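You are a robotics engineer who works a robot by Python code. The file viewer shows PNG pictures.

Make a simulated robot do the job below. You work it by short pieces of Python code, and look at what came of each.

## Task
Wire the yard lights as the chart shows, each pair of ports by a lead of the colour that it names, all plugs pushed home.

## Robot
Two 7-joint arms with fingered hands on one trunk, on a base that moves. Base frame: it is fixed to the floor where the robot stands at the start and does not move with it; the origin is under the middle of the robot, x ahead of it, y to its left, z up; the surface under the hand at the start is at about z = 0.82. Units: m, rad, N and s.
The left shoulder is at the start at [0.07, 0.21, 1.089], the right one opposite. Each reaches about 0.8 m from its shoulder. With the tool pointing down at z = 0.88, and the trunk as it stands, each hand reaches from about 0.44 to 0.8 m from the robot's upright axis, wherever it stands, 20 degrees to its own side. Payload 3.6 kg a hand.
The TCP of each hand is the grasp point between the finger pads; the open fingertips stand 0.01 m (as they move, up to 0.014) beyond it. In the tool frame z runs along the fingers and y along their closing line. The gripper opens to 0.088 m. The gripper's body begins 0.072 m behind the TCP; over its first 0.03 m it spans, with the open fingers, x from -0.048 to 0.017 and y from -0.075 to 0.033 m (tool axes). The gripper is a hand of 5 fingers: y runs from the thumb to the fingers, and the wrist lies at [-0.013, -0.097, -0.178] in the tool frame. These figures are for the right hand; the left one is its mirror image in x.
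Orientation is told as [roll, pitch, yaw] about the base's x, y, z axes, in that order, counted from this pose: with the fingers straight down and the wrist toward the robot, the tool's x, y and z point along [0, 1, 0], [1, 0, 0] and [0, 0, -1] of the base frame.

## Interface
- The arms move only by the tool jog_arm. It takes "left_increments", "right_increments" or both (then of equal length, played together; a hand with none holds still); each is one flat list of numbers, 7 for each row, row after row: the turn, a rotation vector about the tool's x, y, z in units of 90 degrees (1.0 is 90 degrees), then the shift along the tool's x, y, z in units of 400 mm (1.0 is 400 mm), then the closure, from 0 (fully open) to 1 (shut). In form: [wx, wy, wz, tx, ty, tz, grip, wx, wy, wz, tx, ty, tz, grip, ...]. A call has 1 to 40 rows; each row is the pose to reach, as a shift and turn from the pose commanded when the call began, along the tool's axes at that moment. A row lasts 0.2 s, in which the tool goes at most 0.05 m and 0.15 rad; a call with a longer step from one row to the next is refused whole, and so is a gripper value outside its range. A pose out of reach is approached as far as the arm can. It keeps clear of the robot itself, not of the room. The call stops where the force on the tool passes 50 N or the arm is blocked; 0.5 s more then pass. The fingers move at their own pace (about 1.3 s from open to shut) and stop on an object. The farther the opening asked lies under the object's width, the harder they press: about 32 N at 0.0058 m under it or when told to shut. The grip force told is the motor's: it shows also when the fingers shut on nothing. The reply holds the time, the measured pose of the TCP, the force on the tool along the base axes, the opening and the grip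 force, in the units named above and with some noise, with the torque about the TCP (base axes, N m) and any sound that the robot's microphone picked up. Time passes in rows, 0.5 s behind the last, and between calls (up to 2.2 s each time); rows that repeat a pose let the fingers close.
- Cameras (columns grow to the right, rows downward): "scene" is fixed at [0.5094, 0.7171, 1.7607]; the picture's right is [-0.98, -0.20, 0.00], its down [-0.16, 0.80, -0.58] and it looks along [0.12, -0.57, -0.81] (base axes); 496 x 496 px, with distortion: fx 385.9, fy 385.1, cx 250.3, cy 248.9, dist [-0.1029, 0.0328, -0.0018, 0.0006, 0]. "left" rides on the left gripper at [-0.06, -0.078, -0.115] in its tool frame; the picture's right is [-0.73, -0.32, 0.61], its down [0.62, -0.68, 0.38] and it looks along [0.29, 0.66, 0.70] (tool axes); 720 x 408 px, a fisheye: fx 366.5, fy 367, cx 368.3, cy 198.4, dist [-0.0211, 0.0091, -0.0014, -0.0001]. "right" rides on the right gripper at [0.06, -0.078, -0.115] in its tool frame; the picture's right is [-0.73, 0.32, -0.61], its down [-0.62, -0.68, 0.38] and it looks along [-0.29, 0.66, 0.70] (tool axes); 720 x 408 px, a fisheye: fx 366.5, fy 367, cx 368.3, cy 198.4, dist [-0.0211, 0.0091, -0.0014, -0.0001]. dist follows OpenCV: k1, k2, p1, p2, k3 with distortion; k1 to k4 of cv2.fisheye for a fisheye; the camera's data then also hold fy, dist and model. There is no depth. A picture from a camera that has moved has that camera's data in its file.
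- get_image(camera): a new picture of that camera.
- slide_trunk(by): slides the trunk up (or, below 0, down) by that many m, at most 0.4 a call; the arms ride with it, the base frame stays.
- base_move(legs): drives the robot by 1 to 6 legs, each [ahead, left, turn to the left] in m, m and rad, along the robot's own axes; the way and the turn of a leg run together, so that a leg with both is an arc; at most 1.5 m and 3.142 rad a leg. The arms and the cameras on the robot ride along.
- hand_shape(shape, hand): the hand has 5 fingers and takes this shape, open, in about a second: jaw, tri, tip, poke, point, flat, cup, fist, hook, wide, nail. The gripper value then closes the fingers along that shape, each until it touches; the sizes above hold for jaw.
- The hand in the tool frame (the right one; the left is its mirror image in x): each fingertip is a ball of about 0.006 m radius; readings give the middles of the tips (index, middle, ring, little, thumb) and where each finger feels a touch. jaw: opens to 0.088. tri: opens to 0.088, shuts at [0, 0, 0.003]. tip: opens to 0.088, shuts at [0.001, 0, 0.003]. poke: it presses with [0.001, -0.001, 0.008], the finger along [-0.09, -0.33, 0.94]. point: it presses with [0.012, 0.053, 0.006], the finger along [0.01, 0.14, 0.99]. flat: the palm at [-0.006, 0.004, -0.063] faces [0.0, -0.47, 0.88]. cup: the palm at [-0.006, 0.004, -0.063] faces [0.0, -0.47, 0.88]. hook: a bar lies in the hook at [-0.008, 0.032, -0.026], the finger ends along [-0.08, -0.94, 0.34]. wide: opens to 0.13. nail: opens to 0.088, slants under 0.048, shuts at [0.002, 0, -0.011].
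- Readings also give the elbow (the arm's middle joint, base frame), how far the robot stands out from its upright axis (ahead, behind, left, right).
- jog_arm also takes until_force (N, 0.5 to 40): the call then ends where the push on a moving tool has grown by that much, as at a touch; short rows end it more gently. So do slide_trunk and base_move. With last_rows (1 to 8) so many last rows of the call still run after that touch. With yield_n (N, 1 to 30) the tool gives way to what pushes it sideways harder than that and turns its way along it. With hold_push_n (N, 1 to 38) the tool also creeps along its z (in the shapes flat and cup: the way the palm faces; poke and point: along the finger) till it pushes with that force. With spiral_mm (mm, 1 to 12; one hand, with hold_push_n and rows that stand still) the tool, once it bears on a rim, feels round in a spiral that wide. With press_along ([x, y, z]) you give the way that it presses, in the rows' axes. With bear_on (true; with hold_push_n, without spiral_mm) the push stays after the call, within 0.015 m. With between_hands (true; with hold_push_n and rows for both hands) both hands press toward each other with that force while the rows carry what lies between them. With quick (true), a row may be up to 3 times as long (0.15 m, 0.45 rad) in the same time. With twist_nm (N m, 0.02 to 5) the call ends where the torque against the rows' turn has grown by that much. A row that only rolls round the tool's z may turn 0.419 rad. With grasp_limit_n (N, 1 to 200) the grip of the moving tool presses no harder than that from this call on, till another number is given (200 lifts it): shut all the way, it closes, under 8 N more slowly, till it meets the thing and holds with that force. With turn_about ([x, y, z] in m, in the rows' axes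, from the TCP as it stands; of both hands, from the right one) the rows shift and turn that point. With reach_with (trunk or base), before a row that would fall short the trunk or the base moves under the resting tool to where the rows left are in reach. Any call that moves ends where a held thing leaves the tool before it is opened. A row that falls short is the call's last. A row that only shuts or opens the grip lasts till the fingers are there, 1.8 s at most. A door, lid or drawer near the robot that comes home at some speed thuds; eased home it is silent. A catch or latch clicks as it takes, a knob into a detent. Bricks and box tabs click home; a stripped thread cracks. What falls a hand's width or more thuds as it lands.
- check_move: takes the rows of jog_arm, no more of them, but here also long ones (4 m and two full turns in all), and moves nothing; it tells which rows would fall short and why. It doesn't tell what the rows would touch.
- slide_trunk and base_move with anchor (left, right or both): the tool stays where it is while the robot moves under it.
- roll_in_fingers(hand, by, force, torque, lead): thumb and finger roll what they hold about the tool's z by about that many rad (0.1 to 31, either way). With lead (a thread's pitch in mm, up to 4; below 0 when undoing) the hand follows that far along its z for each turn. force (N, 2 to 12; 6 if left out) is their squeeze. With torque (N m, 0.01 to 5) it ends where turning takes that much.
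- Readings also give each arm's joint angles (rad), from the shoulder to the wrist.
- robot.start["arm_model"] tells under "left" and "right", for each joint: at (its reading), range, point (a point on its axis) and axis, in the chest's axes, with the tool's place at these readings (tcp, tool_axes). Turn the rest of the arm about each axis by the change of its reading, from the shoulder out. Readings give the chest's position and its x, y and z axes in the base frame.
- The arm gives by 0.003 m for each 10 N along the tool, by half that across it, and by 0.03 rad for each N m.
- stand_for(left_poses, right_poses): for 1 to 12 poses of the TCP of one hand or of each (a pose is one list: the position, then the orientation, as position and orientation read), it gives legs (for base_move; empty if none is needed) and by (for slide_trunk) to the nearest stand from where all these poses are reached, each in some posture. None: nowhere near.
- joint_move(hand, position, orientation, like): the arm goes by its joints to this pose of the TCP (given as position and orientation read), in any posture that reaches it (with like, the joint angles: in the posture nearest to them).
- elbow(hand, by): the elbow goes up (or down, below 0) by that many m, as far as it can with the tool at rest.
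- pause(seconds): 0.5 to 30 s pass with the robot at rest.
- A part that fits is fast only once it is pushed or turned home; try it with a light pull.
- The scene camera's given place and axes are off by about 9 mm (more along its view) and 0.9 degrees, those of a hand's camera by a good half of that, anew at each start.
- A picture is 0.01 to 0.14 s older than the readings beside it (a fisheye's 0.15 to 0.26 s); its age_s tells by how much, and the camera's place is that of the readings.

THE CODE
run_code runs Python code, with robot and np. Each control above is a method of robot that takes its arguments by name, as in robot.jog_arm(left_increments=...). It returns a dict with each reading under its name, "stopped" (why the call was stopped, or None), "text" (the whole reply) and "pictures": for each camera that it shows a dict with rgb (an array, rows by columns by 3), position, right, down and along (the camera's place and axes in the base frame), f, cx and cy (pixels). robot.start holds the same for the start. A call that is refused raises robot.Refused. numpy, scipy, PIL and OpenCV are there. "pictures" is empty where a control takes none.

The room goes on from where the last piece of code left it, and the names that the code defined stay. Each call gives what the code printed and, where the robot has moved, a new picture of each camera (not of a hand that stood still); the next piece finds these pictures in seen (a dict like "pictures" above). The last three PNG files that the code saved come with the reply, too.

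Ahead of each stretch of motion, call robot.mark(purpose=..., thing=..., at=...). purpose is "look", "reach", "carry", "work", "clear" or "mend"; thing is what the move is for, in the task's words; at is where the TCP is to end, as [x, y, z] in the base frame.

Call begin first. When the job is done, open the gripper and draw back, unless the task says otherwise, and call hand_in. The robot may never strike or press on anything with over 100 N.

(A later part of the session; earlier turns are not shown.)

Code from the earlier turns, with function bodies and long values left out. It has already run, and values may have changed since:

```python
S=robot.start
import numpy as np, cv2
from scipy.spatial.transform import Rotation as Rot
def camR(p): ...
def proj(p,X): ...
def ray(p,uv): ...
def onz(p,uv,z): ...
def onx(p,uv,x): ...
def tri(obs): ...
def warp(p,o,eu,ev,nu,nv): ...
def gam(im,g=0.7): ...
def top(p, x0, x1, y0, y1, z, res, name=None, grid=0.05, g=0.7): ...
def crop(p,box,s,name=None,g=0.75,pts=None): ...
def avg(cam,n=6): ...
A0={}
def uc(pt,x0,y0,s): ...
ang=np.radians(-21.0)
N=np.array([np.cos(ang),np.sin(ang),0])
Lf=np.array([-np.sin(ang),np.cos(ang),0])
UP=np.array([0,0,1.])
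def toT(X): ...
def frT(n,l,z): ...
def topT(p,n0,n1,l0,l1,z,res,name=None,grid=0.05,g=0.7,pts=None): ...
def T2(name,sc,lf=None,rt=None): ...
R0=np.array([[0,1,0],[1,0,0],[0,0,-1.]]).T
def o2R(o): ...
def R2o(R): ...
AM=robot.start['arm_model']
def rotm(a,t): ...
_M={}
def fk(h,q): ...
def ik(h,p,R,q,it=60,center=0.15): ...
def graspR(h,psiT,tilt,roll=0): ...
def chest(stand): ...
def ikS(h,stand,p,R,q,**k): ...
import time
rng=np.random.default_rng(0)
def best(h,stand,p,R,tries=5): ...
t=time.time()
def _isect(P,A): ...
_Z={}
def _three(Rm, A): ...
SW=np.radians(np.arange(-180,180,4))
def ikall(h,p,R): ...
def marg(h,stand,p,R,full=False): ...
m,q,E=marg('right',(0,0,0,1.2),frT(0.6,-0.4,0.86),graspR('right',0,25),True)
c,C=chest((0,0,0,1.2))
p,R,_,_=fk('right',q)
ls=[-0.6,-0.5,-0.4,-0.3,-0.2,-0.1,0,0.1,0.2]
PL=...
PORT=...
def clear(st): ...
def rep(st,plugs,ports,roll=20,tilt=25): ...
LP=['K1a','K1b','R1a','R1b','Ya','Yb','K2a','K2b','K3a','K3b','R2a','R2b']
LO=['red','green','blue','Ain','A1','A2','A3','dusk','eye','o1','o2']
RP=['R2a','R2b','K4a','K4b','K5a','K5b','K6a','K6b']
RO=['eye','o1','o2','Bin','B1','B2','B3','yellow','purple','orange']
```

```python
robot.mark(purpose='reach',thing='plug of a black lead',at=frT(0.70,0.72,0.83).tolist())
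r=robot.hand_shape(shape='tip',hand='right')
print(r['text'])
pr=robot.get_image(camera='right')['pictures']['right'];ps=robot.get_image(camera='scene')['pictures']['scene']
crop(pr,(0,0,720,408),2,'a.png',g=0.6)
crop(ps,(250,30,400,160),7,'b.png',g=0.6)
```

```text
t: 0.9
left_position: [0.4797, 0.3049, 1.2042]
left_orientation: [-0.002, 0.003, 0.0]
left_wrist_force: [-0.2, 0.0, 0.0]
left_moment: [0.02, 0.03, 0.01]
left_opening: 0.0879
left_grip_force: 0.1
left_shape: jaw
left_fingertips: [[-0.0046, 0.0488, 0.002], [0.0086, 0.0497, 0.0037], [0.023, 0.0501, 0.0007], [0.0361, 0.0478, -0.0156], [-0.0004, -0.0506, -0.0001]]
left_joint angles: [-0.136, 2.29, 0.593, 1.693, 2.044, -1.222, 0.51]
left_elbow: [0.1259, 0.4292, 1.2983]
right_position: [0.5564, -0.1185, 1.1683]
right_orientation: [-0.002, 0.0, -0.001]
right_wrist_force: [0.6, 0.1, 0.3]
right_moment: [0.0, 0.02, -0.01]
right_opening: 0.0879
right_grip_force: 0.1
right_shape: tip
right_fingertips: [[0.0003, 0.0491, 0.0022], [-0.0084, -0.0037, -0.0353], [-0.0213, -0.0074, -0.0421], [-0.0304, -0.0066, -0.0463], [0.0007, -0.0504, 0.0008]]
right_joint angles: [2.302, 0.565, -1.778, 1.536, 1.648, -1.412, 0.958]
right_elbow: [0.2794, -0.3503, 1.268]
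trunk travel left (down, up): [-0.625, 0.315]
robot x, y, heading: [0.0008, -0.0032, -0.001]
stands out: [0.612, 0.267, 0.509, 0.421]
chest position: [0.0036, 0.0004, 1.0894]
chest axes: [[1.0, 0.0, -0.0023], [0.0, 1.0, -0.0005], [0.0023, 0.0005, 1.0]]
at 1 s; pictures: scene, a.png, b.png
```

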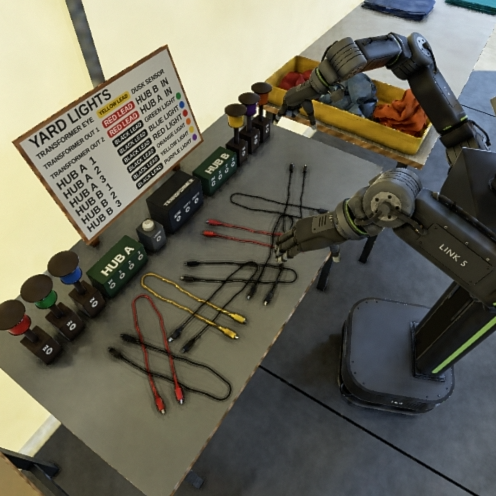

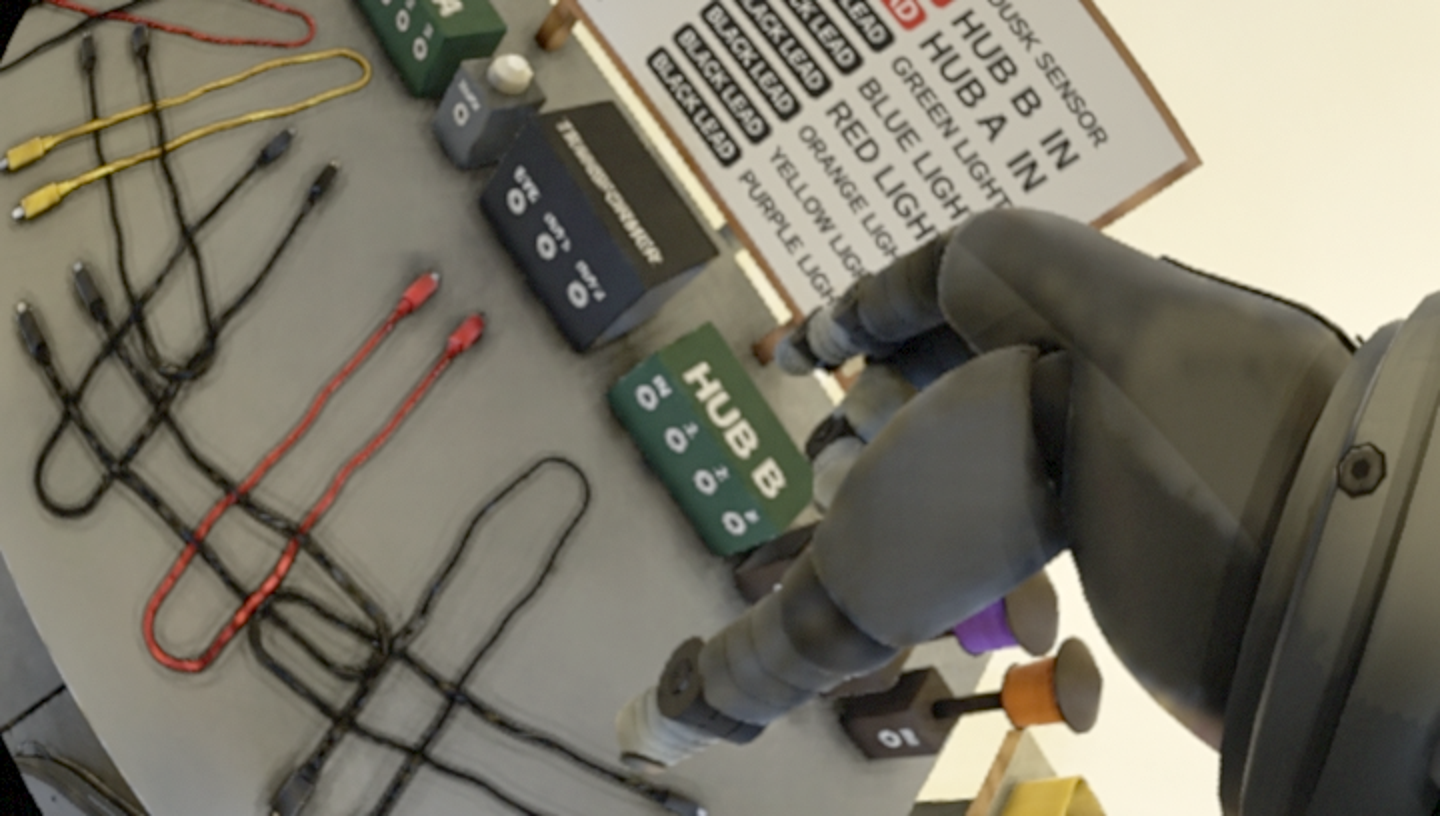

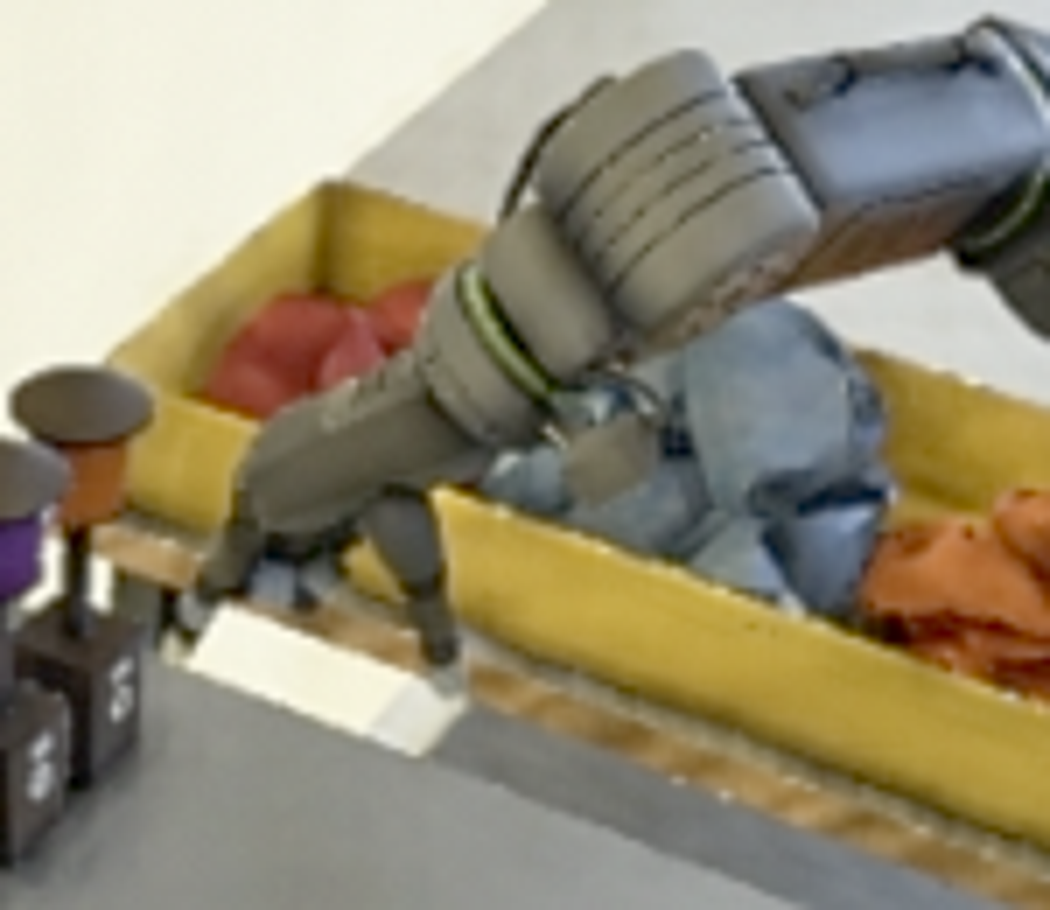

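```python
for roll in (0,15):
  print('roll',roll)
  for st in [(0.1,0.8,21,1.25),(0.1,0.8,21,1.32),(0.1,0.78,21,1.36),(0.1,0.8,0,1.3),(0.05,0.85,21,1.28),(0.15,0.6,21,1.33)]: rep(st,LP,LO,roll,37)
  for st in [(0.15,0.4,21,1.33),(0.15,0.3,21,1.33),(0.15,0.3,0,1.33)]: rep(st,RP,RO,roll,37)
```

```text
roll 0
(0.1, 0.8, 21, 1.25) clear 0.061
   {'K1a': 0.01, 'K1b': -0.0, 'R1a': 0.59, 'R1b': 0.45, 'Ya': 0.17, 'Yb': 0.11, 'K2a': 0.44, 'K2b': 0.3, 'K3a': 0.45, 'K3b': 0.64, 'R2a': 0.7, 'R2b': 0.83}
   {'red': 0.05, 'green': 0.06, 'blue': 0.07, 'Ain': 0.1, 'A1': 0.13, 'A2': 0.18, 'A3': 0.23, 'dusk': 0.46, 'eye': 0.6, 'o1': 0.69, 'o2': 0.41}
(0.1, 0.8, 21, 1.32) clear 0.061
   {'K1a': 0.04, 'K1b': 0.11, 'R1a': 0.79, 'R1b': 0.65, 'Ya': 0.27, 'Yb': 0.15, 'K2a': 0.64, 'K2b': 0.51, 'K3a': 0.56, 'K3b': 0.78, 'R2a': 0.79, 'R2b': -1.0}
   {'red': -1.0, 'green': 0.14, 'blue': 0.16, 'Ain': 0.3, 'A1': 0.36, 'A2': 0.41, 'A3': 0.46, 'dusk': 0.56, 'eye': 0.53, 'o1': -1.0, 'o2': -1.0}
(0.1, 0.78, 21, 1.36) clear 0.068
   {'K1a': 0.07, 'K1b': 0.16, 'R1a': 0.84, 'R1b': 0.78, 'Ya': 0.28, 'Yb': 0.12, 'K2a': 0.75, 'K2b': 0.62, 'K3a': 0.66, 'K3b': 0.85, 'R2a': 0.58, 'R2b': -1.0}
   {'red': -1.0, 'green': -1.0, 'blue': 0.22, 'Ain': 0.35, 'A1': 0.4, 'A2': 0.44, 'A3': 0.5, 'dusk': 0.61, 'eye': -1.0, 'o1': -1.0, 'o2': -1.0}
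(0.1, 0.8, 0, 1.3) clear 0.060
   {'K1a': 0.1, 'K1b': 0.14, 'R1a': 0.69, 'R1b': 0.8, 'Ya': 0.13, 'Yb': -0.02, 'K2a': 0.77, 'K2b': 0.6, 'K3a': 0.5, 'K3b': 0.79, 'R2a': 0.56, 'R2b': -1.0}
   {'red': -1.0, 'green': -1.0, 'blue': -1.0, 'Ain': -1.0, 'A1': -1.0, 'A2': 0.2, 'A3': 0.3, 'dusk': -1.0, 'eye': -1.0, 'o1': -1.0, 'o2': -1.0}
(0.05, 0.85, 21, 1.28) clear 0.090
   {'K1a': 0.07, 'K1b': 0.2, 'R1a': 0.67, 'R1b': 0.72, 'Ya': 0.03, 'Yb': -0.19, 'K2a': 0.76, 'K2b': 0.6, 'K3a': 0.67, 'K3b': 0.87, 'R2a': -1.0, 'R2b': -1.0}
   {'red': -1.0, 'green': 0.23, 'blue': 0.28, 'Ain': 0.39, 'A1': 0.42, 'A2': 0.47, 'A3': 0.53, 'dusk': 0.44, 'eye': -1.0, 'o1': -1.0, 'o2': -1.0}
(0.15, 0.6, 21, 1.33) clear 0.086
   {'K1a': -1.0, 'K1b': 0.03, 'R1a': 0.87, 'R1b': 0.67, 'Ya': 0.66, 'Yb': 0.6, 'K2a': 0.49, 'K2b': 0.4, 'K3a': 0.38, 'K3b': 0.5, 'R2a': 0.49, 'R2b': 0.55}
   {'red': -1.0, 'green': -1.0, 'blue': -1.0, 'Ain': 0.08, 'A1': 0.08, 'A2': 0.08, 'A3': 0.08, 'dusk': 0.21, 'eye': 0.4, 'o1': 0.45, 'o2': 0.52}
(0.15, 0.4, 21, 1.33) clear 0.211
   {'R2a': 0.23, 'R2b': 0.34, 'K4a': 0.31, 'K4b': 0.25, 'K5a': 0.52, 'K5b': 0.54, 'K6a': 0.2, 'K6b': 0.11}
   {'eye': 0.09, 'o1': 0.09, 'o2': 0.2, 'Bin': 0.37, 'B1': 0.42, 'B2': 0.46, 'B3': 0.53, 'yellow': 0.63, 'purple': 0.69, 'orange': -1.0}
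(0.15, 0.3, 21, 1.33) clear 0.297
   {'R2a': 0.05, 'R2b': 0.13, 'K4a': 0.42, 'K4b': 0.35, 'K5a': 0.36, 'K5b': 0.33, 'K6a': 0.33, 'K6b': 0.23}
   {'eye': 0.08, 'o1': 0.08, 'o2': 0.09, 'Bin': 0.19, 'B1': 0.26, 'B2': 0.34, 'B3': 0.4, 'yellow': 0.48, 'purple': 0.6, 'orange': 0.74}
(0.15, 0.3, 0, 1.33) clear 0.269
   {'R2a': 0.15, 'R2b': 0.17, 'K4a': 0.58, 'K4b': 0.5, 'K5a': -1.0, 'K5b': 0.13, 'K6a': 0.24, 'K6b': 0.14}
   {'eye': -1.0, 'o1': -1.0, 'o2': -1.0, 'Bin': 0.17, 'B1': 0.19, 'B2': 0.27, 'B3': 0.36, 'yellow': 0.46, 'purple': 0.58, 'orange': -1.0}
roll 15
(0.1, 0.8, 21, 1.25) clear 0.061
   {'K1a': 0.01, 'K1b': -0.0, 'R1a': 0.59, 'R1b': 0.45, 'Ya': 0.17, 'Yb': 0.11, 'K2a': 0.44, 'K2b': 0.3, 'K3a': 0.45, 'K3b': 0.64, 'R2a': 0.7, 'R2b': 0.83}
   {'red': 0.18, 'green': 0.19, 'blue': 0.22, 'Ain': 0.26, 'A1': 0.3, 'A2': 0.35, 'A3': 0.35, 'dusk': 0.43, 'eye': 0.65, 'o1': 0.64, 'o2': -1.0}
(0.1, 0.8, 21, 1.32) clear 0.061
   {'K1a': 0.04, 'K1b': 0.11, 'R1a': 0.79, 'R1b': 0.65, 'Ya': 0.27, 'Yb': 0.15, 'K2a': 0.64, 'K2b': 0.51, 'K3a': 0.56, 'K3b': 0.78, 'R2a': 0.79, 'R2b': -1.0}
   {'red': -1.0, 'green': 0.28, 'blue': 0.31, 'Ain': 0.36, 'A1': 0.36, 'A2': 0.39, 'A3': 0.43, 'dusk': 0.52, 'eye': 0.45, 'o1': -1.0, 'o2': -1.0}
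(0.1, 0.78, 21, 1.36) clear 0.068
   {'K1a': 0.07, 'K1b': 0.16, 'R1a': 0.84, 'R1b': 0.78, 'Ya': 0.28, 'Yb': 0.12, 'K2a': 0.75, 'K2b': 0.62, 'K3a': 0.66, 'K3b': 0.85, 'R2a': 0.58, 'R2b': -1.0}
   {'red': -1.0, 'green': 0.23, 'blue': 0.36, 'Ain': 0.39, 'A1': 0.42, 'A2': 0.46, 'A3': 0.5, 'dusk': 0.6, 'eye': -1.0, 'o1': -1.0, 'o2': -1.0}
(0.1, 0.8, 0, 1.3) clear 0.060
   {'K1a': 0.1, 'K1b': 0.14, 'R1a': 0.69, 'R1b': 0.8, 'Ya': 0.13, 'Yb': -0.02, 'K2a': 0.77, 'K2b': 0.6, 'K3a': 0.5, 'K3b': 0.79, 'R2a': 0.56, 'R2b': -1.0}
   {'red': -1.0, 'green': -1.0, 'blue': -1.0, 'Ain': 0.4, 'A1': 0.43, 'A2': 0.47, 'A3': 0.45, 'dusk': 0.22, 'eye': -1.0, 'o1': -1.0, 'o2': -1.0}
(0.05, 0.85, 21, 1.28) clear 0.090
   {'K1a': 0.07, 'K1b': 0.2, 'R1a': 0.67, 'R1b': 0.72, 'Ya': 0.03, 'Yb': -0.19, 'K2a': 0.76, 'K2b': 0.6, 'K3a': 0.67, 'K3b': 0.87, 'R2a': -1.0, 'R2b': -1.0}
   {'red': -1.0, 'green': 0.32, 'blue': 0.37, 'Ain': 0.44, 'A1': 0.46, 'A2': 0.45, 'A3': 0.49, 'dusk': 0.38, 'eye': -1.0, 'o1': -1.0, 'o2': -1.0}
(0.15, 0.6, 21, 1.33) clear 0.086
   {'K1a': -1.0, 'K1b': 0.03, 'R1a': 0.87, 'R1b': 0.67, 'Ya': 0.66, 'Yb': 0.6, 'K2a': 0.49, 'K2b': 0.4, 'K3a': 0.38, 'K3b': 0.5, 'R2a': 0.49, 'R2b': 0.55}
   {'red': -1.0, 'green': -1.0, 'blue': 0.2, 'Ain': 0.22, 'A1': 0.21, 'A2': 0.22, 'A3': 0.22, 'dusk': 0.28, 'eye': 0.37, 'o1': 0.42, 'o2': 0.47}
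(0.15, 0.4, 21, 1.33) clear 0.211
   {'R2a': 0.23, 'R2b': 0.34, 'K4a': 0.31, 'K4b': 0.25, 'K5a': 0.52, 'K5b': 0.54, 'K6a': 0.2, 'K6b': 0.11}
   {'eye': 0.22, 'o1': 0.23, 'o2': 0.26, 'Bin': 0.36, 'B1': 0.4, 'B2': 0.44, 'B3': 0.47, 'yellow': 0.6, 'purple': 0.59, 'orange': -1.0}
(0.15, 0.3, 21, 1.33) clear 0.297
   {'R2a': 0.05, 'R2b': 0.13, 'K4a': 0.42, 'K4b': 0.35, 'K5a': 0.36, 'K5b': 0.33, 'K6a': 0.33, 'K6b': 0.23}
   {'eye': 0.21, 'o1': 0.21, 'o2': 0.22, 'Bin': 0.25, 'B1': 0.29, 'B2': 0.35, 'B3': 0.37, 'yellow': 0.44, 'purple': 0.54, 'orange': 0.72}
(0.15, 0.3, 0, 1.33) clear 0.269
   {'R2a': 0.15, 'R2b': 0.17, 'K4a': 0.58, 'K4b': 0.5, 'K5a': -1.0, 'K5b': 0.13, 'K6a': 0.24, 'K6b': 0.14}
   {'eye': -1.0, 'o1': -1.0, 'o2': 0.28, 'Bin': 0.33, 'B1': 0.36, 'B2': 0.36, 'B3': 0.38, 'yellow': 0.45, 'purple': 0.55, 'orange': -1.0}
at 1 s; pictures: none, as the robot has not moved
```

```python
def margB(h,stand,p,R):
    c,C=chest(stand);r=ikall(h,C.T@(p-c),C.T@R)
    if r is None: return np.full(4,-1.),None
    Q,mg,E=r;m=mg.min(2);sg=1 if h=='left' else -1
    ok=(sg*E[:,1]>0.2)|((E[:,0]>0.25)&(sg*E[:,1]>0.1));ok&=(E[:,2]+c[2]>0.97)
    m=np.where(ok[None],m,-1);i=m.argmax(1)
    return m.max(1),[(Q[b,i[b]],C@E[i[b]]+c) for b in range(4)]
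def showB(st,items):
    for k,p,R in items:
        m,qs=margB('right',st,p,R)
        if qs is None: print(k,'none');continue
        print(k,m.round(2),'| b0',qs[0][0].round(1),'%.2f'%qs[0][1][2],'| b1',qs[1][0].round(1),'%.2f'%qs[1][1][2])
st=(0.1,0.85,21,1.28)
showB(st,[(k,frT(PL[k][0],PL[k][1],0.83),graspR('right',PL[k][2],37)) for k in LP]+[(k,frT(0.79,PORT[k],0.86),graspR('right',0,37,15)) for k in LO])
st=(0.15,0.33,21,1.31)
showB(st,[(k,frT(PL[k][0],PL[k][1],0.83),graspR('right',PL[k][2],37)) for k in RP]+[(k,frT(0.79,PORT[k],0.86),graspR('right',0,37,15)) for k in RO])
```

```text
K1a [-0.45 -0.45  0.08  0.08] | b0 [-1.6  3.   0.2  1.4 -2.   1.1  0.7] 1.24 | b1 [-1.6  3.   0.2  1.4  1.2 -1.1 -2.5] 1.24
K1b [-0.41 -0.41  0.3   0.3 ] | b0 [-1.6  2.9  0.1  1.6 -2.2  1.   0.8] 1.25 | b1 [-1.6  2.9  0.1  1.6  0.9 -1.  -2.3] 1.25
R1a [-0.17 -0.17  0.83  0.73] | b0 [ 3.1  2.3  2.7  1.6 -1.4  0.9  2.6] 1.07 | b1 [ 3.1  2.3  2.7  1.6  1.7 -0.9 -0.6] 1.07
R1b [-0.03 -0.03  0.79  0.79] | b0 [ 3.   2.   2.6  1.7 -1.1  0.6  2.5] 1.13 | b1 [ 3.   2.   2.6  1.7  2.  -0.6 -0.7] 1.13
Ya [-0.16 -0.16  0.19  0.15] | b0 [ 3.1  2.   2.7  1.1 -1.1  1.5  1.7] 1.13 | b1 [ 3.1  2.   2.7  1.1  2.  -1.5 -1.5] 1.13
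Yb [-0.34 -0.34  0.05  0.03] | b0 [ 3.1  2.1  2.9  0.9 -1.3  1.8  1.6] 1.11 | b1 [ 3.1  2.1  2.9  0.9  1.8 -1.8 -1.6] 1.11
K2a [0.09 0.09 0.82 0.68] | b0 [2.9 1.8 2.5 1.7 1.8 0.2 0.3] 1.19 | b1 [ 2.9  1.8  2.5  1.7 -1.4 -0.2 -2.8] 1.19
K2b [0.15 0.1  0.69 0.61] | b0 [2.8 1.7 2.4 1.8 1.9 0.4 0.2] 1.21 | b1 [ 2.8  1.7  2.4  1.8 -1.3 -0.4 -2.9] 1.21
K3a [-0.12 -0.02 -0.08  0.75] | b0 [ 3.   1.8  2.4  1.6  3.   0.7 -0.2] 1.18 | b1 [ 3.   1.8  2.4  1.6 -0.2 -0.7  3. ] 1.18
K3b [-0.04 -0.04  0.27  0.89] | b0 [ 2.9  1.9  2.6  1.3  2.9  0.4 -0.2] 1.17 | b1 [ 2.9  1.9  2.6  1.3 -0.2 -0.4  2.9] 1.17
R2a [-0.27 -0.27  0.27  0.75] | b0 [ 3.1  2.1  2.8  0.8 -2.7  0.3 -1.1] 1.12 | b1 [ 3.1  2.1  2.8  0.8  0.4 -0.3  2. ] 1.12
R2b none
red [-0.48 -0.48  0.28  0.18] | b0 [-1.6  3.   0.4  1.  -1.6  0.9  0.3] 1.24 | b1 [-1.6  3.   0.4  1.   1.5 -0.9 -2.9] 1.24
green [-0.39 -0.39  0.3   0.14] | b0 [-1.5  3.   0.2  1.2 -1.7  0.7  0.4] 1.26 | b1 [-1.5  3.   0.2  1.2  1.4 -0.7 -2.7] 1.26
blue [-0.33 -0.33  0.35  0.26] | b0 [-1.5  2.9  0.   1.3 -1.8  0.5  0.6] 1.28 | b1 [-1.5  2.9  0.   1.3  1.3 -0.5 -2.6] 1.28
Ain [-0.32 -0.32  0.42  0.36] | b0 [-1.5  2.7  0.   1.3 -2.   0.5  0.6] 1.28 | b1 [-1.5  2.7  0.   1.3  1.1 -0.5 -2.5] 1.28
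A1 [-0.32 -0.32  0.44  0.39] | b0 [-1.5  2.6  0.   1.3 -2.1  0.5  0.6] 1.28 | b1 [-1.5  2.6  0.   1.3  1.  -0.5 -2.5] 1.28
A2 [-0.33 -0.33  0.42  0.42] | b0 [-1.5  2.5  0.   1.3 -2.2  0.4  0.6] 1.27 | b1 [-1.5  2.5  0.   1.3  0.9 -0.4 -2.6] 1.27
A3 [-0.34 -0.34  0.45  0.47] | b0 [-1.5  2.5 -0.   1.2 -2.2  0.4  0.6] 1.27 | b1 [-1.5  2.5 -0.   1.2  0.9 -0.4 -2.5] 1.27
dusk [-0.42 -0.42  0.54  0.62] | b0 [-1.6  2.3  0.   1.  -2.2  0.2  0.4] 1.25 | b1 [-1.6  2.3  0.   1.   0.9 -0.2 -2.7] 1.25
eye [-0.74 -0.74  0.52  0.52] | b0 [-1.9  2.3 -0.   0.6  0.3  0.1 -2. ] 1.19 | b1 [-1.9  2.3 -0.   0.6 -2.8 -0.1  1.2] 1.19
o1 none
o2 none
R2a [-0.55 -0.55  0.19  0.19] | b0 [-1.7  3.1  0.3  1.4 -2.2  1.1  0.7] 1.25 | b1 [-1.7  3.1  0.3  1.4  1.  -1.1 -2.5] 1.25
R2b [-0.52 -0.52  0.31  0.31] | b0 [-1.7  3.1  0.1  1.5 -2.2  1.   0.8] 1.25 | b1 [-1.7  3.1  0.1  1.5  0.9 -1.  -2.4] 1.25
K4a [0.01 0.01 0.24 0.56] | b0 [ 3.   2.6  2.3  2.   2.8  0.7 -1.4] 1.04 | b1 [ 3.   2.6  2.3  2.  -0.4 -0.7  1.7] 1.04
K4b [0.06 0.06 0.36 0.49] | b0 [ 2.9  2.5  2.2  2.   2.6  0.7 -1.2] 1.05 | b1 [ 2.9  2.5  2.2  2.  -0.6 -0.7  1.9] 1.05
K5a [-0.63 -0.63  0.47  0.4 ] | b0 [-1.8  2.6 -0.   1.  -1.   0.9  0.4] 1.23 | b1 [-1.8  2.6 -0.   1.   2.2 -0.9 -2.7] 1.23
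K5b [-0.37 -0.36  0.42  0.4 ] | b0 [ 3.1  2.7 -2.8  1.3  2.8  1.8 -0.3] 1.04 | b1 [ 3.1  2.7 -2.8  1.3 -0.4 -1.8  2.9] 1.04
K6a [-0.08 -0.08  0.35  0.35] | b0 [ 3.   2.1  2.6  1.4 -1.3  1.5  1.7] 1.15 | b1 [ 3.   2.1  2.6  1.4  1.8 -1.5 -1.4] 1.15
K6b [-0.14 -0.14  0.26  0.26] | b0 [ 3.1  2.   2.5  1.3 -1.3  1.5  1.5] 1.16 | b1 [ 3.1  2.   2.5  1.3  1.9 -1.5 -1.6] 1.16
eye [-0.49 -0.49  0.25  0.25] | b0 [-1.6  3.1  0.4  1.2 -1.8  0.9  0.5] 1.26 | b1 [-1.6  3.1  0.4  1.2  1.4 -0.9 -2.6] 1.26
o1 [-0.45 -0.45  0.26  0.26] | b0 [-1.6  3.   0.3  1.3 -1.9  0.9  0.6] 1.27 | b1 [-1.6  3.   0.3  1.3  1.3 -0.8 -2.5] 1.27
o2 [-0.4  -0.4   0.26  0.26] | b0 [-1.6  2.9  0.2  1.4 -1.9  0.7  0.7] 1.29 | b1 [-1.6  2.9  0.2  1.4  1.2 -0.7 -2.4] 1.29
Bin [-0.37 -0.37  0.33  0.27] | b0 [-1.5  2.9  0.   1.5 -2.2  0.6  0.9] 1.30 | b1 [-1.5  2.9  0.   1.5  1.  -0.6 -2.2] 1.30
B1 [-0.36 -0.36  0.33  0.34] | b0 [-1.5  2.8 -0.   1.5 -2.3  0.6  0.9] 1.30 | b1 [-1.5  2.8 -0.   1.5  0.9 -0.6 -2.2] 1.30
B2 [-0.36 -0.36  0.31  0.37] | b0 [-1.5  2.7 -0.   1.5 -2.4  0.6  0.9] 1.30 | b1 [-1.5  2.7 -0.   1.5  0.8 -0.6 -2.2] 1.30
B3 [-0.37 -0.37  0.3   0.41] | b0 [-1.5  2.6 -0.   1.4 -2.5  0.5  0.9] 1.30 | b1 [-1.5  2.6 -0.   1.4  0.7 -0.5 -2.2] 1.30
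yellow [-0.39 -0.39  0.31  0.48] | b0 [-1.5  2.4 -0.   1.3 -2.6  0.5  0.9] 1.29 | b1 [-1.5  2.4 -0.   1.3  0.5 -0.5 -2.2] 1.29
purple [-0.41 -0.41  0.34  0.62] | b0 [ 3.1  2.4 -3.   1.1 -2.9  0.9 -1.1] 1.09 | b1 [ 3.1  2.4 -3.   1.1  0.2 -0.9  2.1] 1.09
orange [-0.7  -0.7   0.73  0.75] | b0 [-1.9  2.2  0.   0.8  2.4  0.1  2.1] 1.23 | b1 [-1.9  2.2  0.   0.8 -0.7 -0.1 -1. ] 1.23
at 1 s; pictures: none, as the robot has not moved
```

```python
def showB(st,items):
    for k,p,R in items:
        m,qs=margB('right',st,p,R)
        if qs is None: print(k,'none');continue
        print('%-6s'%k,m[2:].round(2),'| b2',qs[2][0].round(1),'%.2f'%qs[2][1][2],'| b3',qs[3][0].round(1),'%.2f'%qs[3][1][2])
st=(0.1,0.85,21,1.28)
showB(st,[(k,frT(PL[k][0],PL[k][1],0.83),graspR('right',PL[k][2],37)) for k in LP]+[(k,frT(0.79,PORT[k],0.86),graspR('right',0,37,15)) for k in LO])
st=(0.15,0.33,21,1.31)
showB(st,[(k,frT(PL[k][0],PL[k][1],0.83),graspR('right',PL[k][2],37)) for k in RP]+[(k,frT(0.79,PORT[k],0.86),graspR('right',0,37,15)) for k in RO])
```

```text
K1a    [0.08 0.08] | b2 [ 1.4  0.4 -2.5  1.4 -2.3  1.3  0.5] 1.21 | b3 [ 1.4  0.4 -2.5  1.4  0.9 -1.3 -2.7] 1.21
K1b    [0.3 0.3] | b2 [ 0.1 -0.   0.2  1.6  2.4  1.1 -1.2] 0.98 | b3 [ 0.1 -0.   0.2  1.6 -0.8 -1.1  2. ] 0.98
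R1a    [0.83 0.73] | b2 [ 0.8  1.1 -1.6  1.6 -0.6  0.5  2.2] 1.17 | b3 [ 0.3  1.1 -1.   1.6  2.1 -0.6 -0.7] 1.13
R1b    [0.79 0.79] | b2 [ 0.8  1.3 -1.8  1.7 -0.2  0.4  1.9] 1.19 | b3 [-0.2  1.1 -0.5  1.7  2.  -0.6 -0.7] 1.13
Ya     [0.19 0.15] | b2 [ 1.2  1.2 -2.4  1.1 -0.3  1.2  1.3] 1.21 | b3 [ 1.   1.2 -2.1  1.1  2.7 -1.2 -1.8] 1.20
Yb     [0.05 0.03] | b2 [ 1.2  1.2 -2.5  0.9 -0.2  1.4  1.2] 1.20 | b3 [ 1.   1.2 -2.2  0.9  2.8 -1.4 -1.9] 1.20
K2a    [0.82 0.68] | b2 [ 0.5  1.4 -1.6  1.7  1.8  0.4  0.5] 1.22 | b3 [-0.4  0.5  0.4  1.7  1.2 -0.7  0.1] 1.03
K2b    [0.69 0.61] | b2 [ 0.6  1.5 -1.8  1.8  1.9  0.5  0.3] 1.23 | b3 [-0.5  0.3  0.5  1.8  1.2 -0.8 -0. ] 1.02
K3a    [-0.08  0.75] | b2 [ 0.1  0.   1.1  1.6 -2.9  0.8 -2.6] 0.98 | b3 [-0.4  0.6  0.3  1.6  0.  -0.7  1.8] 1.05
K3b    [0.27 0.89] | b2 [-0.2  0.5  0.6  1.3 -2.6  0.6 -2.3] 1.02 | b3 [-0.2  0.6  0.5  1.3  0.5 -0.5  1.1] 1.04
R2a    [0.27 0.75] | b2 [-0.   0.9  0.2  0.8 -2.6  0.3 -1.7] 1.09 | b3 [ 0.   1.1 -0.5  0.8  0.4 -0.2  2.2] 1.13
R2b none
red    [0.28 0.18] | b2 [ 1.4  0.3 -2.2  1.  -2.1  1.1  0.2] 1.20 | b3 [ 0.6 -0.2  0.2  1.  -0.9 -1.2  2.3] 1.05
green  [0.3  0.14] | b2 [ 1.4  0.5 -2.2  1.2 -2.2  1.1  0.2] 1.21 | b3 [ 0.5 -0.   0.1  1.2 -0.7 -1.3  2.2] 1.02
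blue   [0.35 0.26] | b2 [ 1.3  0.8 -2.2  1.3 -2.3  1.1  0.2] 1.21 | b3 [ 0.4 -0.1  0.4  1.3 -0.7 -1.1  1.9] 1.01
Ain    [0.42 0.36] | b2 [ 1.3  0.9 -2.1  1.3 -2.4  1.   0.1] 1.21 | b3 [ 0.5 -0.   0.6  1.3 -0.6 -1.1  1.7] 1.02
A1     [0.44 0.39] | b2 [ 1.3  1.  -2.1  1.3 -2.4  0.9  0. ] 1.22 | b3 [ 0.5 -0.   0.7  1.3 -0.6 -1.   1.6] 1.02
A2     [0.42 0.42] | b2 [ 1.3  1.1 -2.   1.3 -2.4  0.9 -0. ] 1.21 | b3 [ 0.5  0.   0.8  1.3 -0.5 -1.   1.5] 1.02
A3     [0.45 0.47] | b2 [ 1.3  1.1 -2.1  1.2 -2.4  0.8 -0.1] 1.22 | b3 [ 0.5  0.1  0.9  1.2 -0.5 -0.9  1.4] 1.03
dusk   [0.54 0.62] | b2 [ 1.1  1.2 -1.9  1.  -2.3  0.6 -0.3] 1.21 | b3 [ 1.1  0.2  1.9  1.  -0.9 -0.5  0.5] 1.14
eye    [0.52 0.52] | b2 [ 1.   1.1 -2.   0.6 -1.6  0.3 -1. ] 1.18 | b3 [ 1.   1.1 -2.   0.6  1.6 -0.3  2.1] 1.18
o1 none
o2 none
R2a    [0.19 0.19] | b2 [ 0.1  0.  -0.2  1.4  2.3  1.2 -0.9] 1.01 | b3 [ 0.1  0.  -0.2  1.4 -0.8 -1.2  2.2] 1.01
R2b    [0.31 0.31] | b2 [ 0.1  0.  -0.1  1.5  2.4  1.1 -1. ] 1.01 | b3 [ 0.1  0.  -0.1  1.5 -0.8 -1.1  2.1] 1.01
K4a    [0.24 0.56] | b2 [ 0.5  0.8 -1.7  2.   2.6  0.9 -0.7] 1.10 | b3 [ 0.2  0.8 -1.3  2.  -0.5 -0.8  2.2] 1.07
K4b    [0.36 0.49] | b2 [ 0.2  0.8 -1.4  2.   2.5  0.9 -0.8] 1.08 | b3 [ 0.1  0.8 -1.3  2.  -0.6 -0.9  2.3] 1.07
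K5a    [0.47 0.4 ] | b2 [ 1.   0.1  2.1  1.   0.7  0.8 -0.4] 1.15 | b3 [ 0.9 -0.   1.7  1.  -2.  -1.   2.6] 1.11
K5b    [0.42 0.4 ] | b2 [ 1.   0.   2.1  1.3  0.8  0.7 -0.5] 1.14 | b3 [ 1.   0.   2.1  1.3 -2.2 -0.7  2.6] 1.13
K6a    [0.35 0.35] | b2 [ 1.   1.2 -2.1  1.4 -0.7  1.1  1.4] 1.22 | b3 [ 1.   1.2 -2.1  1.4  2.4 -1.1 -1.7] 1.22
K6b    [0.26 0.26] | b2 [ 1.1  1.2 -2.3  1.3 -0.6  1.2  1.3] 1.23 | b3 [ 1.1  1.2 -2.3  1.3  2.6 -1.2 -1.9] 1.23
eye    [0.25 0.25] | b2 [ 1.3  0.3 -2.3  1.2 -2.1  1.2  0.4] 1.23 | b3 [ 1.3  0.3 -2.3  1.2  1.  -1.2 -2.7] 1.23
o1     [0.26 0.26] | b2 [ 1.4  0.4 -2.3  1.3 -2.2  1.2  0.4] 1.23 | b3 [ 1.4  0.4 -2.3  1.3  0.9 -1.2 -2.7] 1.23
o2     [0.26 0.26] | b2 [ 1.4  0.6 -2.3  1.4 -2.3  1.1  0.4] 1.24 | b3 [ 1.4  0.6 -2.3  1.4  0.8 -1.1 -2.7] 1.24
Bin    [0.33 0.27] | b2 [ 1.3  0.8 -2.2  1.5 -2.5  1.1  0.3] 1.23 | b3 [ 0.2 -0.   0.4  1.5 -0.6 -1.1  1.9] 1.02
B1     [0.33 0.34] | b2 [ 1.3  0.9 -2.1  1.5 -2.5  1.   0.3] 1.23 | b3 [ 0.3 -0.1  0.5  1.5 -0.6 -1.1  1.8] 1.02
B2     [0.31 0.37] | b2 [ 1.3  1.  -2.2  1.5 -2.6  1.   0.3] 1.24 | b3 [ 0.3 -0.   0.6  1.5 -0.5 -1.   1.7] 1.02
B3     [0.3  0.41] | b2 [ 1.3  1.1 -2.3  1.4 -2.6  0.9  0.3] 1.25 | b3 [ 0.3  0.   0.7  1.4 -0.4 -1.   1.6] 1.02
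yellow [0.31 0.48] | b2 [ 1.  -0.   1.8  1.3  2.6  0.6 -2.6] 1.13 | b3 [ 0.4  0.1  0.9  1.3 -0.4 -0.9  1.3] 1.03
purple [0.34 0.62] | b2 [ 1.1  1.2 -2.2  1.1 -2.5  0.5  0. ] 1.24 | b3 [ 0.   1.  -0.2  1.1  0.4 -0.8  2.3] 1.14
orange [0.73 0.75] | b2 [ 0.8  1.2 -1.8  0.8 -2.1  0.3 -0.5] 1.21 | b3 [ 0.2  1.1 -0.7  0.8  0.8 -0.5  2.2] 1.17
at 1 s; pictures: none, as the robot has not moved
```

```python
def m3(stand,p,R,full=False):
    c,C=chest(stand);r=ikall('right',C.T@(p-c),C.T@R)
    if r is None: return (-1,None) if full else -1
    Q,mg,E=r;Q=Q[3];mg=mg[3].copy();mg[:,1]=np.minimum(mg[:,1],Q[:,1]+0.25);mg[:,3]=np.minimum(mg[:,3],(Q[:,3]-0.35))
    m=mg.min(1);ok=(-E[:,1]>0.2)&(E[:,2]+c[2]>0.97)
    m=np.where(ok,m,-1);i=m.argmax()
    return (m[i],Q[i]) if full else m[i]
def score(st,plugs,ports,show=False):
    o={k:min(m3(st,frT(PL[k][0],PL[k][1],z),graspR('right',PL[k][2],37)) for z in (0.83,0.9)) for k in plugs}
    o.update({k:min(m3(st,frT(n,PORT[k],0.86),graspR('right',0,37,ro)) for n in (0.75,0.805)) for k,ro in ports.items()})
    if show: print(st,'clear %.3f'%clear(st),{k:round(float(v),2) for k,v in o.items()})
    return min(o.values())
import itertools
def search(plugs,ports,ns,ls,hs,zs,top=4):
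    res=[(score(st,plugs,ports),st) for st in itertools.product(ns,ls,hs,zs) if clear(st)>0.035]
    res.sort(reverse=True)
    for s,st in res[:top]: score(st,plugs,ports,True)
t=time.time()
search(RP,dict(o1=20,Bin=20,B1=20,B2=20,B3=20,yellow=10,purple=10,orange=0),[0.12,0.16,0.2],[0.3,0.34,0.38,0.42],[0,10,21],[1.26,1.3,1.34])
print(time.time()-t)
search(['K1a','K1b','R1a','R1b','K2a','K2b','K3a','K3b'],dict(red=20,green=20,blue=20,Ain=20,A1=20,A2=10,A3=20),[0.06,0.1,0.13],[0.8,0.88,0.95],[0,10,21,35],[1.2,1.25,1.3])
```

```text
(0.2, 0.38, 21, 1.34) clear 0.203 {'R2a': 0.17, 'R2b': 0.26, 'K4a': 0.3, 'K4b': 0.26, 'K5a': 0.35, 'K5b': 0.36, 'K6a': 0.34, 'K6b': 0.23, 'o1': 0.22, 'Bin': 0.31, 'B1': 0.34, 'B2': 0.36, 'B3': 0.43, 'yellow': 0.52, 'purple': 0.67, 'orange': 0.27}
(0.16, 0.34, 21, 1.34) clear 0.257 {'R2a': 0.13, 'R2b': 0.23, 'K4a': 0.38, 'K4b': 0.32, 'K5a': 0.29, 'K5b': 0.3, 'K6a': 0.31, 'K6b': 0.22, 'o1': 0.26, 'Bin': 0.32, 'B1': 0.31, 'B2': 0.35, 'B3': 0.38, 'yellow': 0.48, 'purple': 0.6, 'orange': 0.19}
(0.2, 0.34, 21, 1.34) clear 0.240 {'R2a': 0.1, 'R2b': 0.18, 'K4a': 0.34, 'K4b': 0.3, 'K5a': 0.26, 'K5b': 0.28, 'K6a': 0.39, 'K6b': 0.29, 'o1': 0.2, 'Bin': 0.29, 'B1': 0.31, 'B2': 0.34, 'B3': 0.36, 'yellow': 0.46, 'purple': 0.59, 'orange': 0.53}
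(0.16, 0.38, 21, 1.3) clear 0.223 {'R2a': 0.09, 'R2b': 0.21, 'K4a': 0.2, 'K4b': 0.14, 'K5a': 0.35, 'K5b': 0.37, 'K6a': 0.18, 'K6b': 0.08, 'o1': 0.22, 'Bin': 0.27, 'B1': 0.25, 'B2': 0.29, 'B3': 0.38, 'yellow': 0.43, 'purple': 0.64, 'orange': 0.22}
1.2953970432281494
(0.06, 0.95, 35, 1.25) clear 0.062 {'K1a': 0.13, 'K1b': 0.24, 'R1a': 0.28, 'R1b': 0.3, 'K2a': 0.4, 'K2b': 0.35, 'K3a': 0.63, 'K3b': 0.39, 'red': 0.2, 'green': 0.25, 'blue': 0.37, 'Ain': 0.49, 'A1': 0.56, 'A2': 0.59, 'A3': 0.41}
(0.06, 0.95, 35, 1.2) clear 0.062 {'K1a': 0.12, 'K1b': 0.25, 'R1a': 0.24, 'R1b': 0.32, 'K2a': 0.35, 'K2b': 0.31, 'K3a': 0.52, 'K3b': 0.59, 'red': 0.15, 'green': 0.25, 'blue': 0.38, 'Ain': 0.5, 'A1': 0.57, 'A2': 0.6, 'A3': 0.58}
(0.06, 0.88, 35, 1.3) clear 0.048 {'K1a': 0.12, 'K1b': 0.25, 'R1a': 0.53, 'R1b': 0.37, 'K2a': 0.53, 'K2b': 0.46, 'K3a': 0.68, 'K3b': 0.57, 'red': 0.29, 'green': 0.25, 'blue': 0.29, 'Ain': 0.37, 'A1': 0.43, 'A2': 0.48, 'A3': 0.49}
(0.06, 0.88, 21, 1.3) clear 0.070 {'K1a': 0.09, 'K1b': 0.24, 'R1a': 0.61, 'R1b': 0.66, 'K2a': 0.79, 'K2b': 0.6, 'K3a': 0.74, 'K3b': 0.56, 'red': 0.17, 'green': 0.23, 'blue': 0.29, 'Ain': 0.35, 'A1': 0.39, 'A2': 0.39, 'A3': 0.25}
at 1 s; pictures: none, as the robot has not moved
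```

```python
LAST=[r]
def upd(r,show=True):
    LAST[0]=r
    if show:
        p=toT(r['right_position'])
        print('t',r['t'],'stop',r['stopped'],'T',np.round(p,4).tolist(),'F(n,l,z)',toT(r['right_wrist_force']).round(1),'M',toT(r['right_moment']).round(2),'open',r['right_opening'],'gf',r['right_grip_force'],'q',np.round(r['right_joint angles'],2))
        ex=[l for l in r['text'].split('\n') if not l.startswith(('t:','left_','right_','trunk travel','robot x','stands out','chest '))]
        if ex: print('  ',ex)
    return r
def drive(n,l,hd=None):
    x,y,h=LAST[0]['robot x, y, heading'];d=frT(n,l,0)[:2]-np.array([x,y])
    leg=[float(d[0]*np.cos(h)+d[1]*np.sin(h)),float(-d[0]*np.sin(h)+d[1]*np.cos(h)),0.0 if hd is None else float(ang+np.radians(hd)-h)]
    r=upd(robot.base_move(legs=[leg]));print(leg,r['robot x, y, heading'],toT(r['chest position']));return r
robot.mark(purpose='reach',thing='first plug of a red lead',at=frT(0.728,0.294,0.828).tolist())
upd(robot.slide_trunk(by=0.24))
r=drive(0.19,0.37)
```

```text
t 4.3 stop None T [0.5624, 0.0887, 1.4087] F(n,l,z) [-0.5  0.1  0.4] M [ 0.01 -0.02 -0.02] open 0.0879 gf 0.1 q [ 2.3   0.56 -1.78  1.54  1.65 -1.41  0.96]
t 7.7 stop None T [0.7529, 0.4613, 1.4091] F(n,l,z) [-0.6  1.   0.9] M [0.03 0.01 0.03] open 0.0879 gf 0.0 q [ 2.3   0.56 -1.78  1.53  1.65 -1.41  0.96]
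[0.3088957329773966, 0.28084388349378236, 0.0] [0.3117, 0.2801, 0.002] [0.194 0.374 1.329]
at 8 s; pictures: scene, right, left
```

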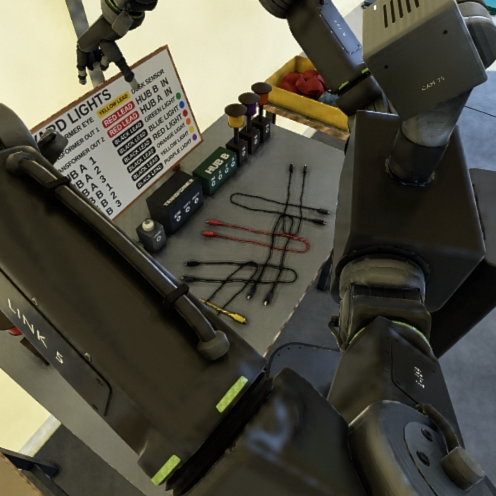

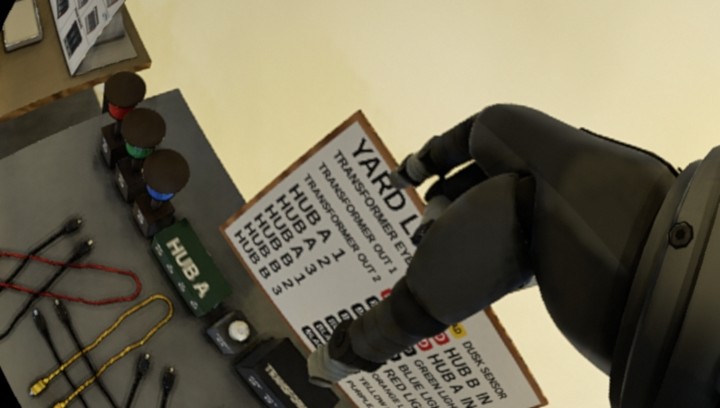

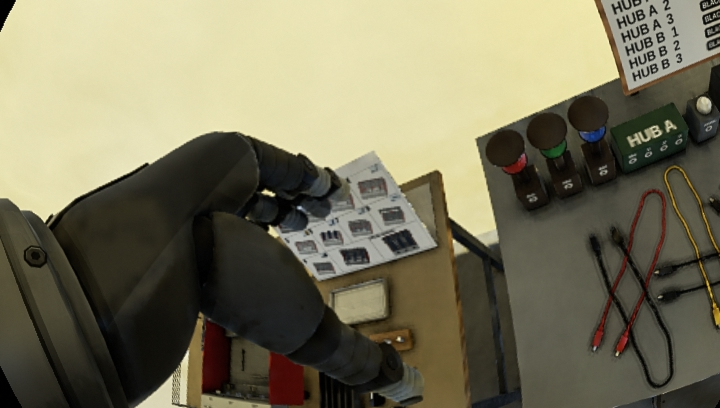

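```python
from scipy.interpolate import PchipInterpolator
def cur():
    r=LAST[0];return np.array(r['right_position']),o2R(r['right_orientation'])
def R2par(R,near=60):
    x,y,z=R.T;th=np.arctan2(x[2],-z[2]);a=np.cos(th)*x+np.sin(th)*z
    psi=np.degrees(np.arctan2(a@Lf,a@N));psi=(psi-near+180)%360-180+near
    y0=np.cross(a,UP);return psi,np.degrees(th),np.degrees(np.arctan2(-y[2],y@y0))
GRIP=[0.0]
def curpar():
    p,R=cur();return np.r_[toT(p),R2par(R),GRIP[0]]
def g_of(op): return float(np.clip(1-op/0.088,0,1))
def par2pose(w): return frT(*w[:3]),graspR('right',w[3],w[4],w[5])
def mkrows(poses,grips,p0=None,R0_=None):
    if p0 is None: p0,R0_=cur()
    rows=[]
    for (p,R),g in zip(poses,grips):
        rows+=list(Rot.from_matrix(R0_.T@R).as_rotvec()/(np.pi/2))+list(R0_.T@(p-p0)/0.4)+[float(np.clip(g,0,1))]
    return [float(v) for v in rows]
def path(wps,vs=0.035,ws=0.12,ease=2):
    W=np.array([curpar()]+[list(w) for w in wps],float)
    def dist(a,b):
        pa,Ra=par2pose(a);pb,Rb=par2pose(b)
        return max(np.linalg.norm(pa-pb)/vs,np.linalg.norm(Rot.from_matrix(Ra.T@Rb).as_rotvec())/ws,1e-6)
    def seg(a,b): 
        u=np.linspace(0,1,9);return sum(dist(a+(b-a)*u[i],a+(b-a)*u[i+1]) for i in range(8))
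    s=np.r_[0,np.cumsum([seg(W[i],W[i+1]) for i in range(len(W)-1)])]
    f=PchipInterpolator(s,W,axis=0);u=np.linspace(0,s[-1],200);D=f(u)
    c=np.r_[0,np.cumsum([dist(D[i],D[i+1]) for i in range(199)])]
    n=int(np.ceil(c[-1]+ease))
    v=np.minimum(np.minimum(np.arange(1,n+1),np.arange(n,0,-1))/(ease+1),1.0)
    while v.sum()<c[-1]*0.98:
        n+=1;v=np.minimum(np.minimum(np.arange(1,n+1),np.arange(n,0,-1))/(ease+1),1.0)
    cc=np.cumsum(v)/v.sum()*c[-1]
    return f(np.interp(cc,c,u))
def chk(P):
    rows=mkrows([par2pose(w) for w in P],P[:,6])
    if len(P)>40:
        idx=np.unique(np.linspace(0,len(P)-1,40).round().astype(int));rows=list(np.array(rows).reshape(-1,7)[idx].ravel())
    return robot.check_move(right_increments=[float(x) for x in rows])
def play(P,**kw):
    P=np.array(P);r=None
    nch=int(np.ceil(len(P)/40))
    for Pc in np.array_split(P,nch):
        r=upd(robot.jog_arm(right_increments=mkrows([par2pose(w) for w in Pc],Pc[:,6]),**kw));GRIP[0]=float(Pc[-1,6])
        if r['stopped']: break
    return r
PICS={'s0':A0['right'],'s1':seen['right']};PICS_L={'s0':A0['left'],'s1':seen['left']}
POSES={'s0':(np.array(S['right_position']),o2R(S['right_orientation'])),'s1':cur()}
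print(curpar())
go=g_of(0.030)
P=path([(0.66,0.33,1.10,55,25,0,0.4),(0.69,0.29,0.97,28,35,0,go)]);print(len(P))
print(chk(P))
P2=path([(0.66,0.33,1.10,55,25,0,0.4),(0.69,0.29,0.97,28,35,0,go),(0.728,0.294,0.83,20,37,0,go),(0.74,0.28,0.87,10,37,10,go),(0.8,0.272,0.86,0,37,20,go)]);print(len(P2))
print(chk(P2))
```

```text
[  0.753   0.461   1.409 110.943   0.     -0.      0.   ]
17
{'stopped': None, 'text': 'right hand would fall short: row 11, 12, 13, 14, 15, 16, 17 (row 11: joint 4, 6 at its end (1 is at the shoulder); short by 0.022 m and 0.07 rad; another posture of the arm reaches the last pose; with reach_with the robot looks for a place from which the rows are in reach)\nright fingertips at the last pose, as now bent (base frame): [[0.754, -0.026, 0.968], [0.718, 0.022, 0.997], [0.703, 0.023, 0.995], [0.692, 0.023, 0.995], [0.742, 0.072, 0.969]]', 'right hand would fall short': 'row 11, 12, 13, 14, 15, 16, 17 (row 11: joint 4, 6 at its end (1 is at the shoulder); short by 0.022 m and 0.07 rad; another posture of the arm reaches the last pose; with reach_with the robot looks for a place from which the rows are in reach)', 'right fingertips at the last pose, as now bent (base frame)': [[0.754, -0.026, 0.968], [0.718, 0.022, 0.997], [0.703, 0.023, 0.995], [0.692, 0.023, 0.995], [0.742, 0.072, 0.969]], 'pictures': {}}
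26
{'stopped': None, 'text': 'right hand would fall short: row 11, 12, 13, 14, 15, 16, 17, 18, 19, 20, 21, 22, 23, 24, 25, 26 (row 11: joint 4, 6 at its end (1 is at the shoulder); short by 0.023 m and 0.07 rad; another posture of the arm reaches the last pose; with reach_with the robot looks for a place from which the rows are in reach)\nright fingertips at the last pose, as now bent (base frame): [[0.828, -0.077, 0.841], [0.813, -0.029, 0.885], [0.801, -0.02, 0.884], [0.791, -0.015, 0.884], [0.861, 0.01, 0.876]]', 'right hand would fall short': 'row 11, 12, 13, 14, 15, 16, 17, 18, 19, 20, 21, 22, 23, 24, 25, 26 (row 11: joint 4, 6 at its end (1 is at the shoulder); short by 0.023 m and 0.07 rad; another posture of the arm reaches the last pose; with reach_with the robot looks for a place from which the rows are in reach)', 'right fingertips at the last pose, as now bent (base frame)': [[0.828, -0.077, 0.841], [0.813, -0.029, 0.885], [0.801, -0.02, 0.884], [0.791, -0.015, 0.884], [0.861, 0.01, 0.876]], 'pictures': {}}
at 8 s; pictures: scene
```

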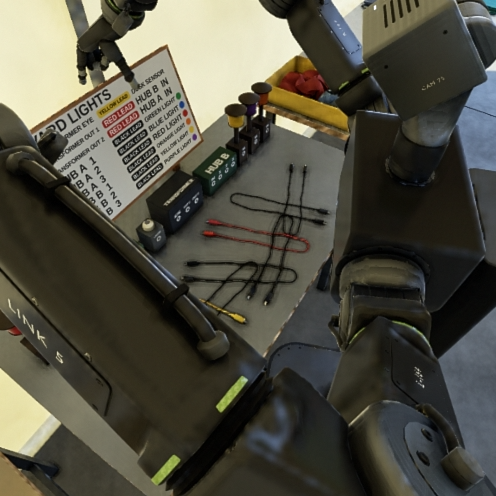

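```python
def stand():
    r=LAST[0];c=toT(r['chest position']);return (c[0],c[1],np.degrees(r['robot x, y, heading'][2]-ang),c[2])
def ck(wps):
    P=path(wps);t=chk(P)['text'].split('\n')[0];print(len(P),t[:400]);return P
print(stand())
for w in [(0.68,0.28,0.93,22,37,0),(0.68,0.26,0.97,35,37,0),(0.728,0.294,0.89,20,37,0),(0.728,0.294,0.83,20,37,0)]:
    print(w,m3(stand(),*par2pose(w),True))
q0=np.array(LAST[0]['right_joint angles']);_,q1=m3(stand(),*par2pose((0.68,0.28,0.93,22,37,0)),True)
c,C=chest(stand())
for u in np.linspace(0,1,9):
    p,R,J,Pj=fk('right',q0+(q1-q0)*u);print(toT(C@p+c),np.round(R2par(C@R)),toT(C@Pj[3]+c))
ck([(0.70,0.28,1.12,95,25,0,0.4),(0.69,0.26,0.98,55,37,0,go),(0.70,0.28,0.92,22,37,0,go)])
ck([(0.70,0.28,1.12,95,25,0,0.4),(0.69,0.26,0.98,55,37,10,go),(0.70,0.28,0.92,22,37,10,go),(0.728,0.294,0.83,20,37,0,go),(0.74,0.28,0.87,10,37,10,go),(0.8,0.272,0.86,0,37,20,go)])
```

```text
(np.float64(0.19436663031974183), np.float64(0.3743167282104138), np.float64(21.114591559026167), np.float64(1.3287))
(0.68, 0.28, 0.93, 22, 37, 0) (np.float64(0.09127709913439919), array([-0.273,  0.007, -0.149,  2.073, -0.777, -1.322,  1.921]))
(0.68, 0.26, 0.97, 35, 37, 0) (np.float64(0.20493862477851787), array([-0.345,  0.005,  0.015,  2.27 , -0.508, -1.209,  1.543]))
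(0.728, 0.294, 0.89, 20, 37, 0) (np.float64(0.1655672818915892), array([-0.11 , -0.009, -0.126,  1.789, -0.798, -1.248,  2.023]))
(0.728, 0.294, 0.83, 20, 37, 0) (np.float64(0.2744567937023832), array([-0.086,  0.032, -0.168,  1.565, -0.831, -1.139,  2.218]))
[0.751 0.461 1.41 ] [111.   0.  -0.] [0.578 0.146 1.508]
[0.753 0.523 1.33 ] [115.   1.  -2.] [0.619 0.184 1.442]
[0.737 0.578 1.264] [116.   7.  -5.] [0.64  0.213 1.36 ]
[0.718 0.617 1.216] [112.  19.  -8.] [0.635 0.231 1.271]
[0.712 0.629 1.18 ] [102.  32.  -8.] [0.603 0.238 1.184]
[0.724 0.605 1.138] [87. 43. -3.] [0.546 0.235 1.109]
[0.74  0.538 1.076] [67. 48.  3.] [0.469 0.223 1.053]
[0.733 0.427 0.998] [44. 45.  6.] [0.378 0.205 1.024]
[0.68 0.28 0.93] [22. 37.  0.] [0.282 0.185 1.026]
23 every row is in reach
31 every row is in reach
at 8 s; pictures: scene
```

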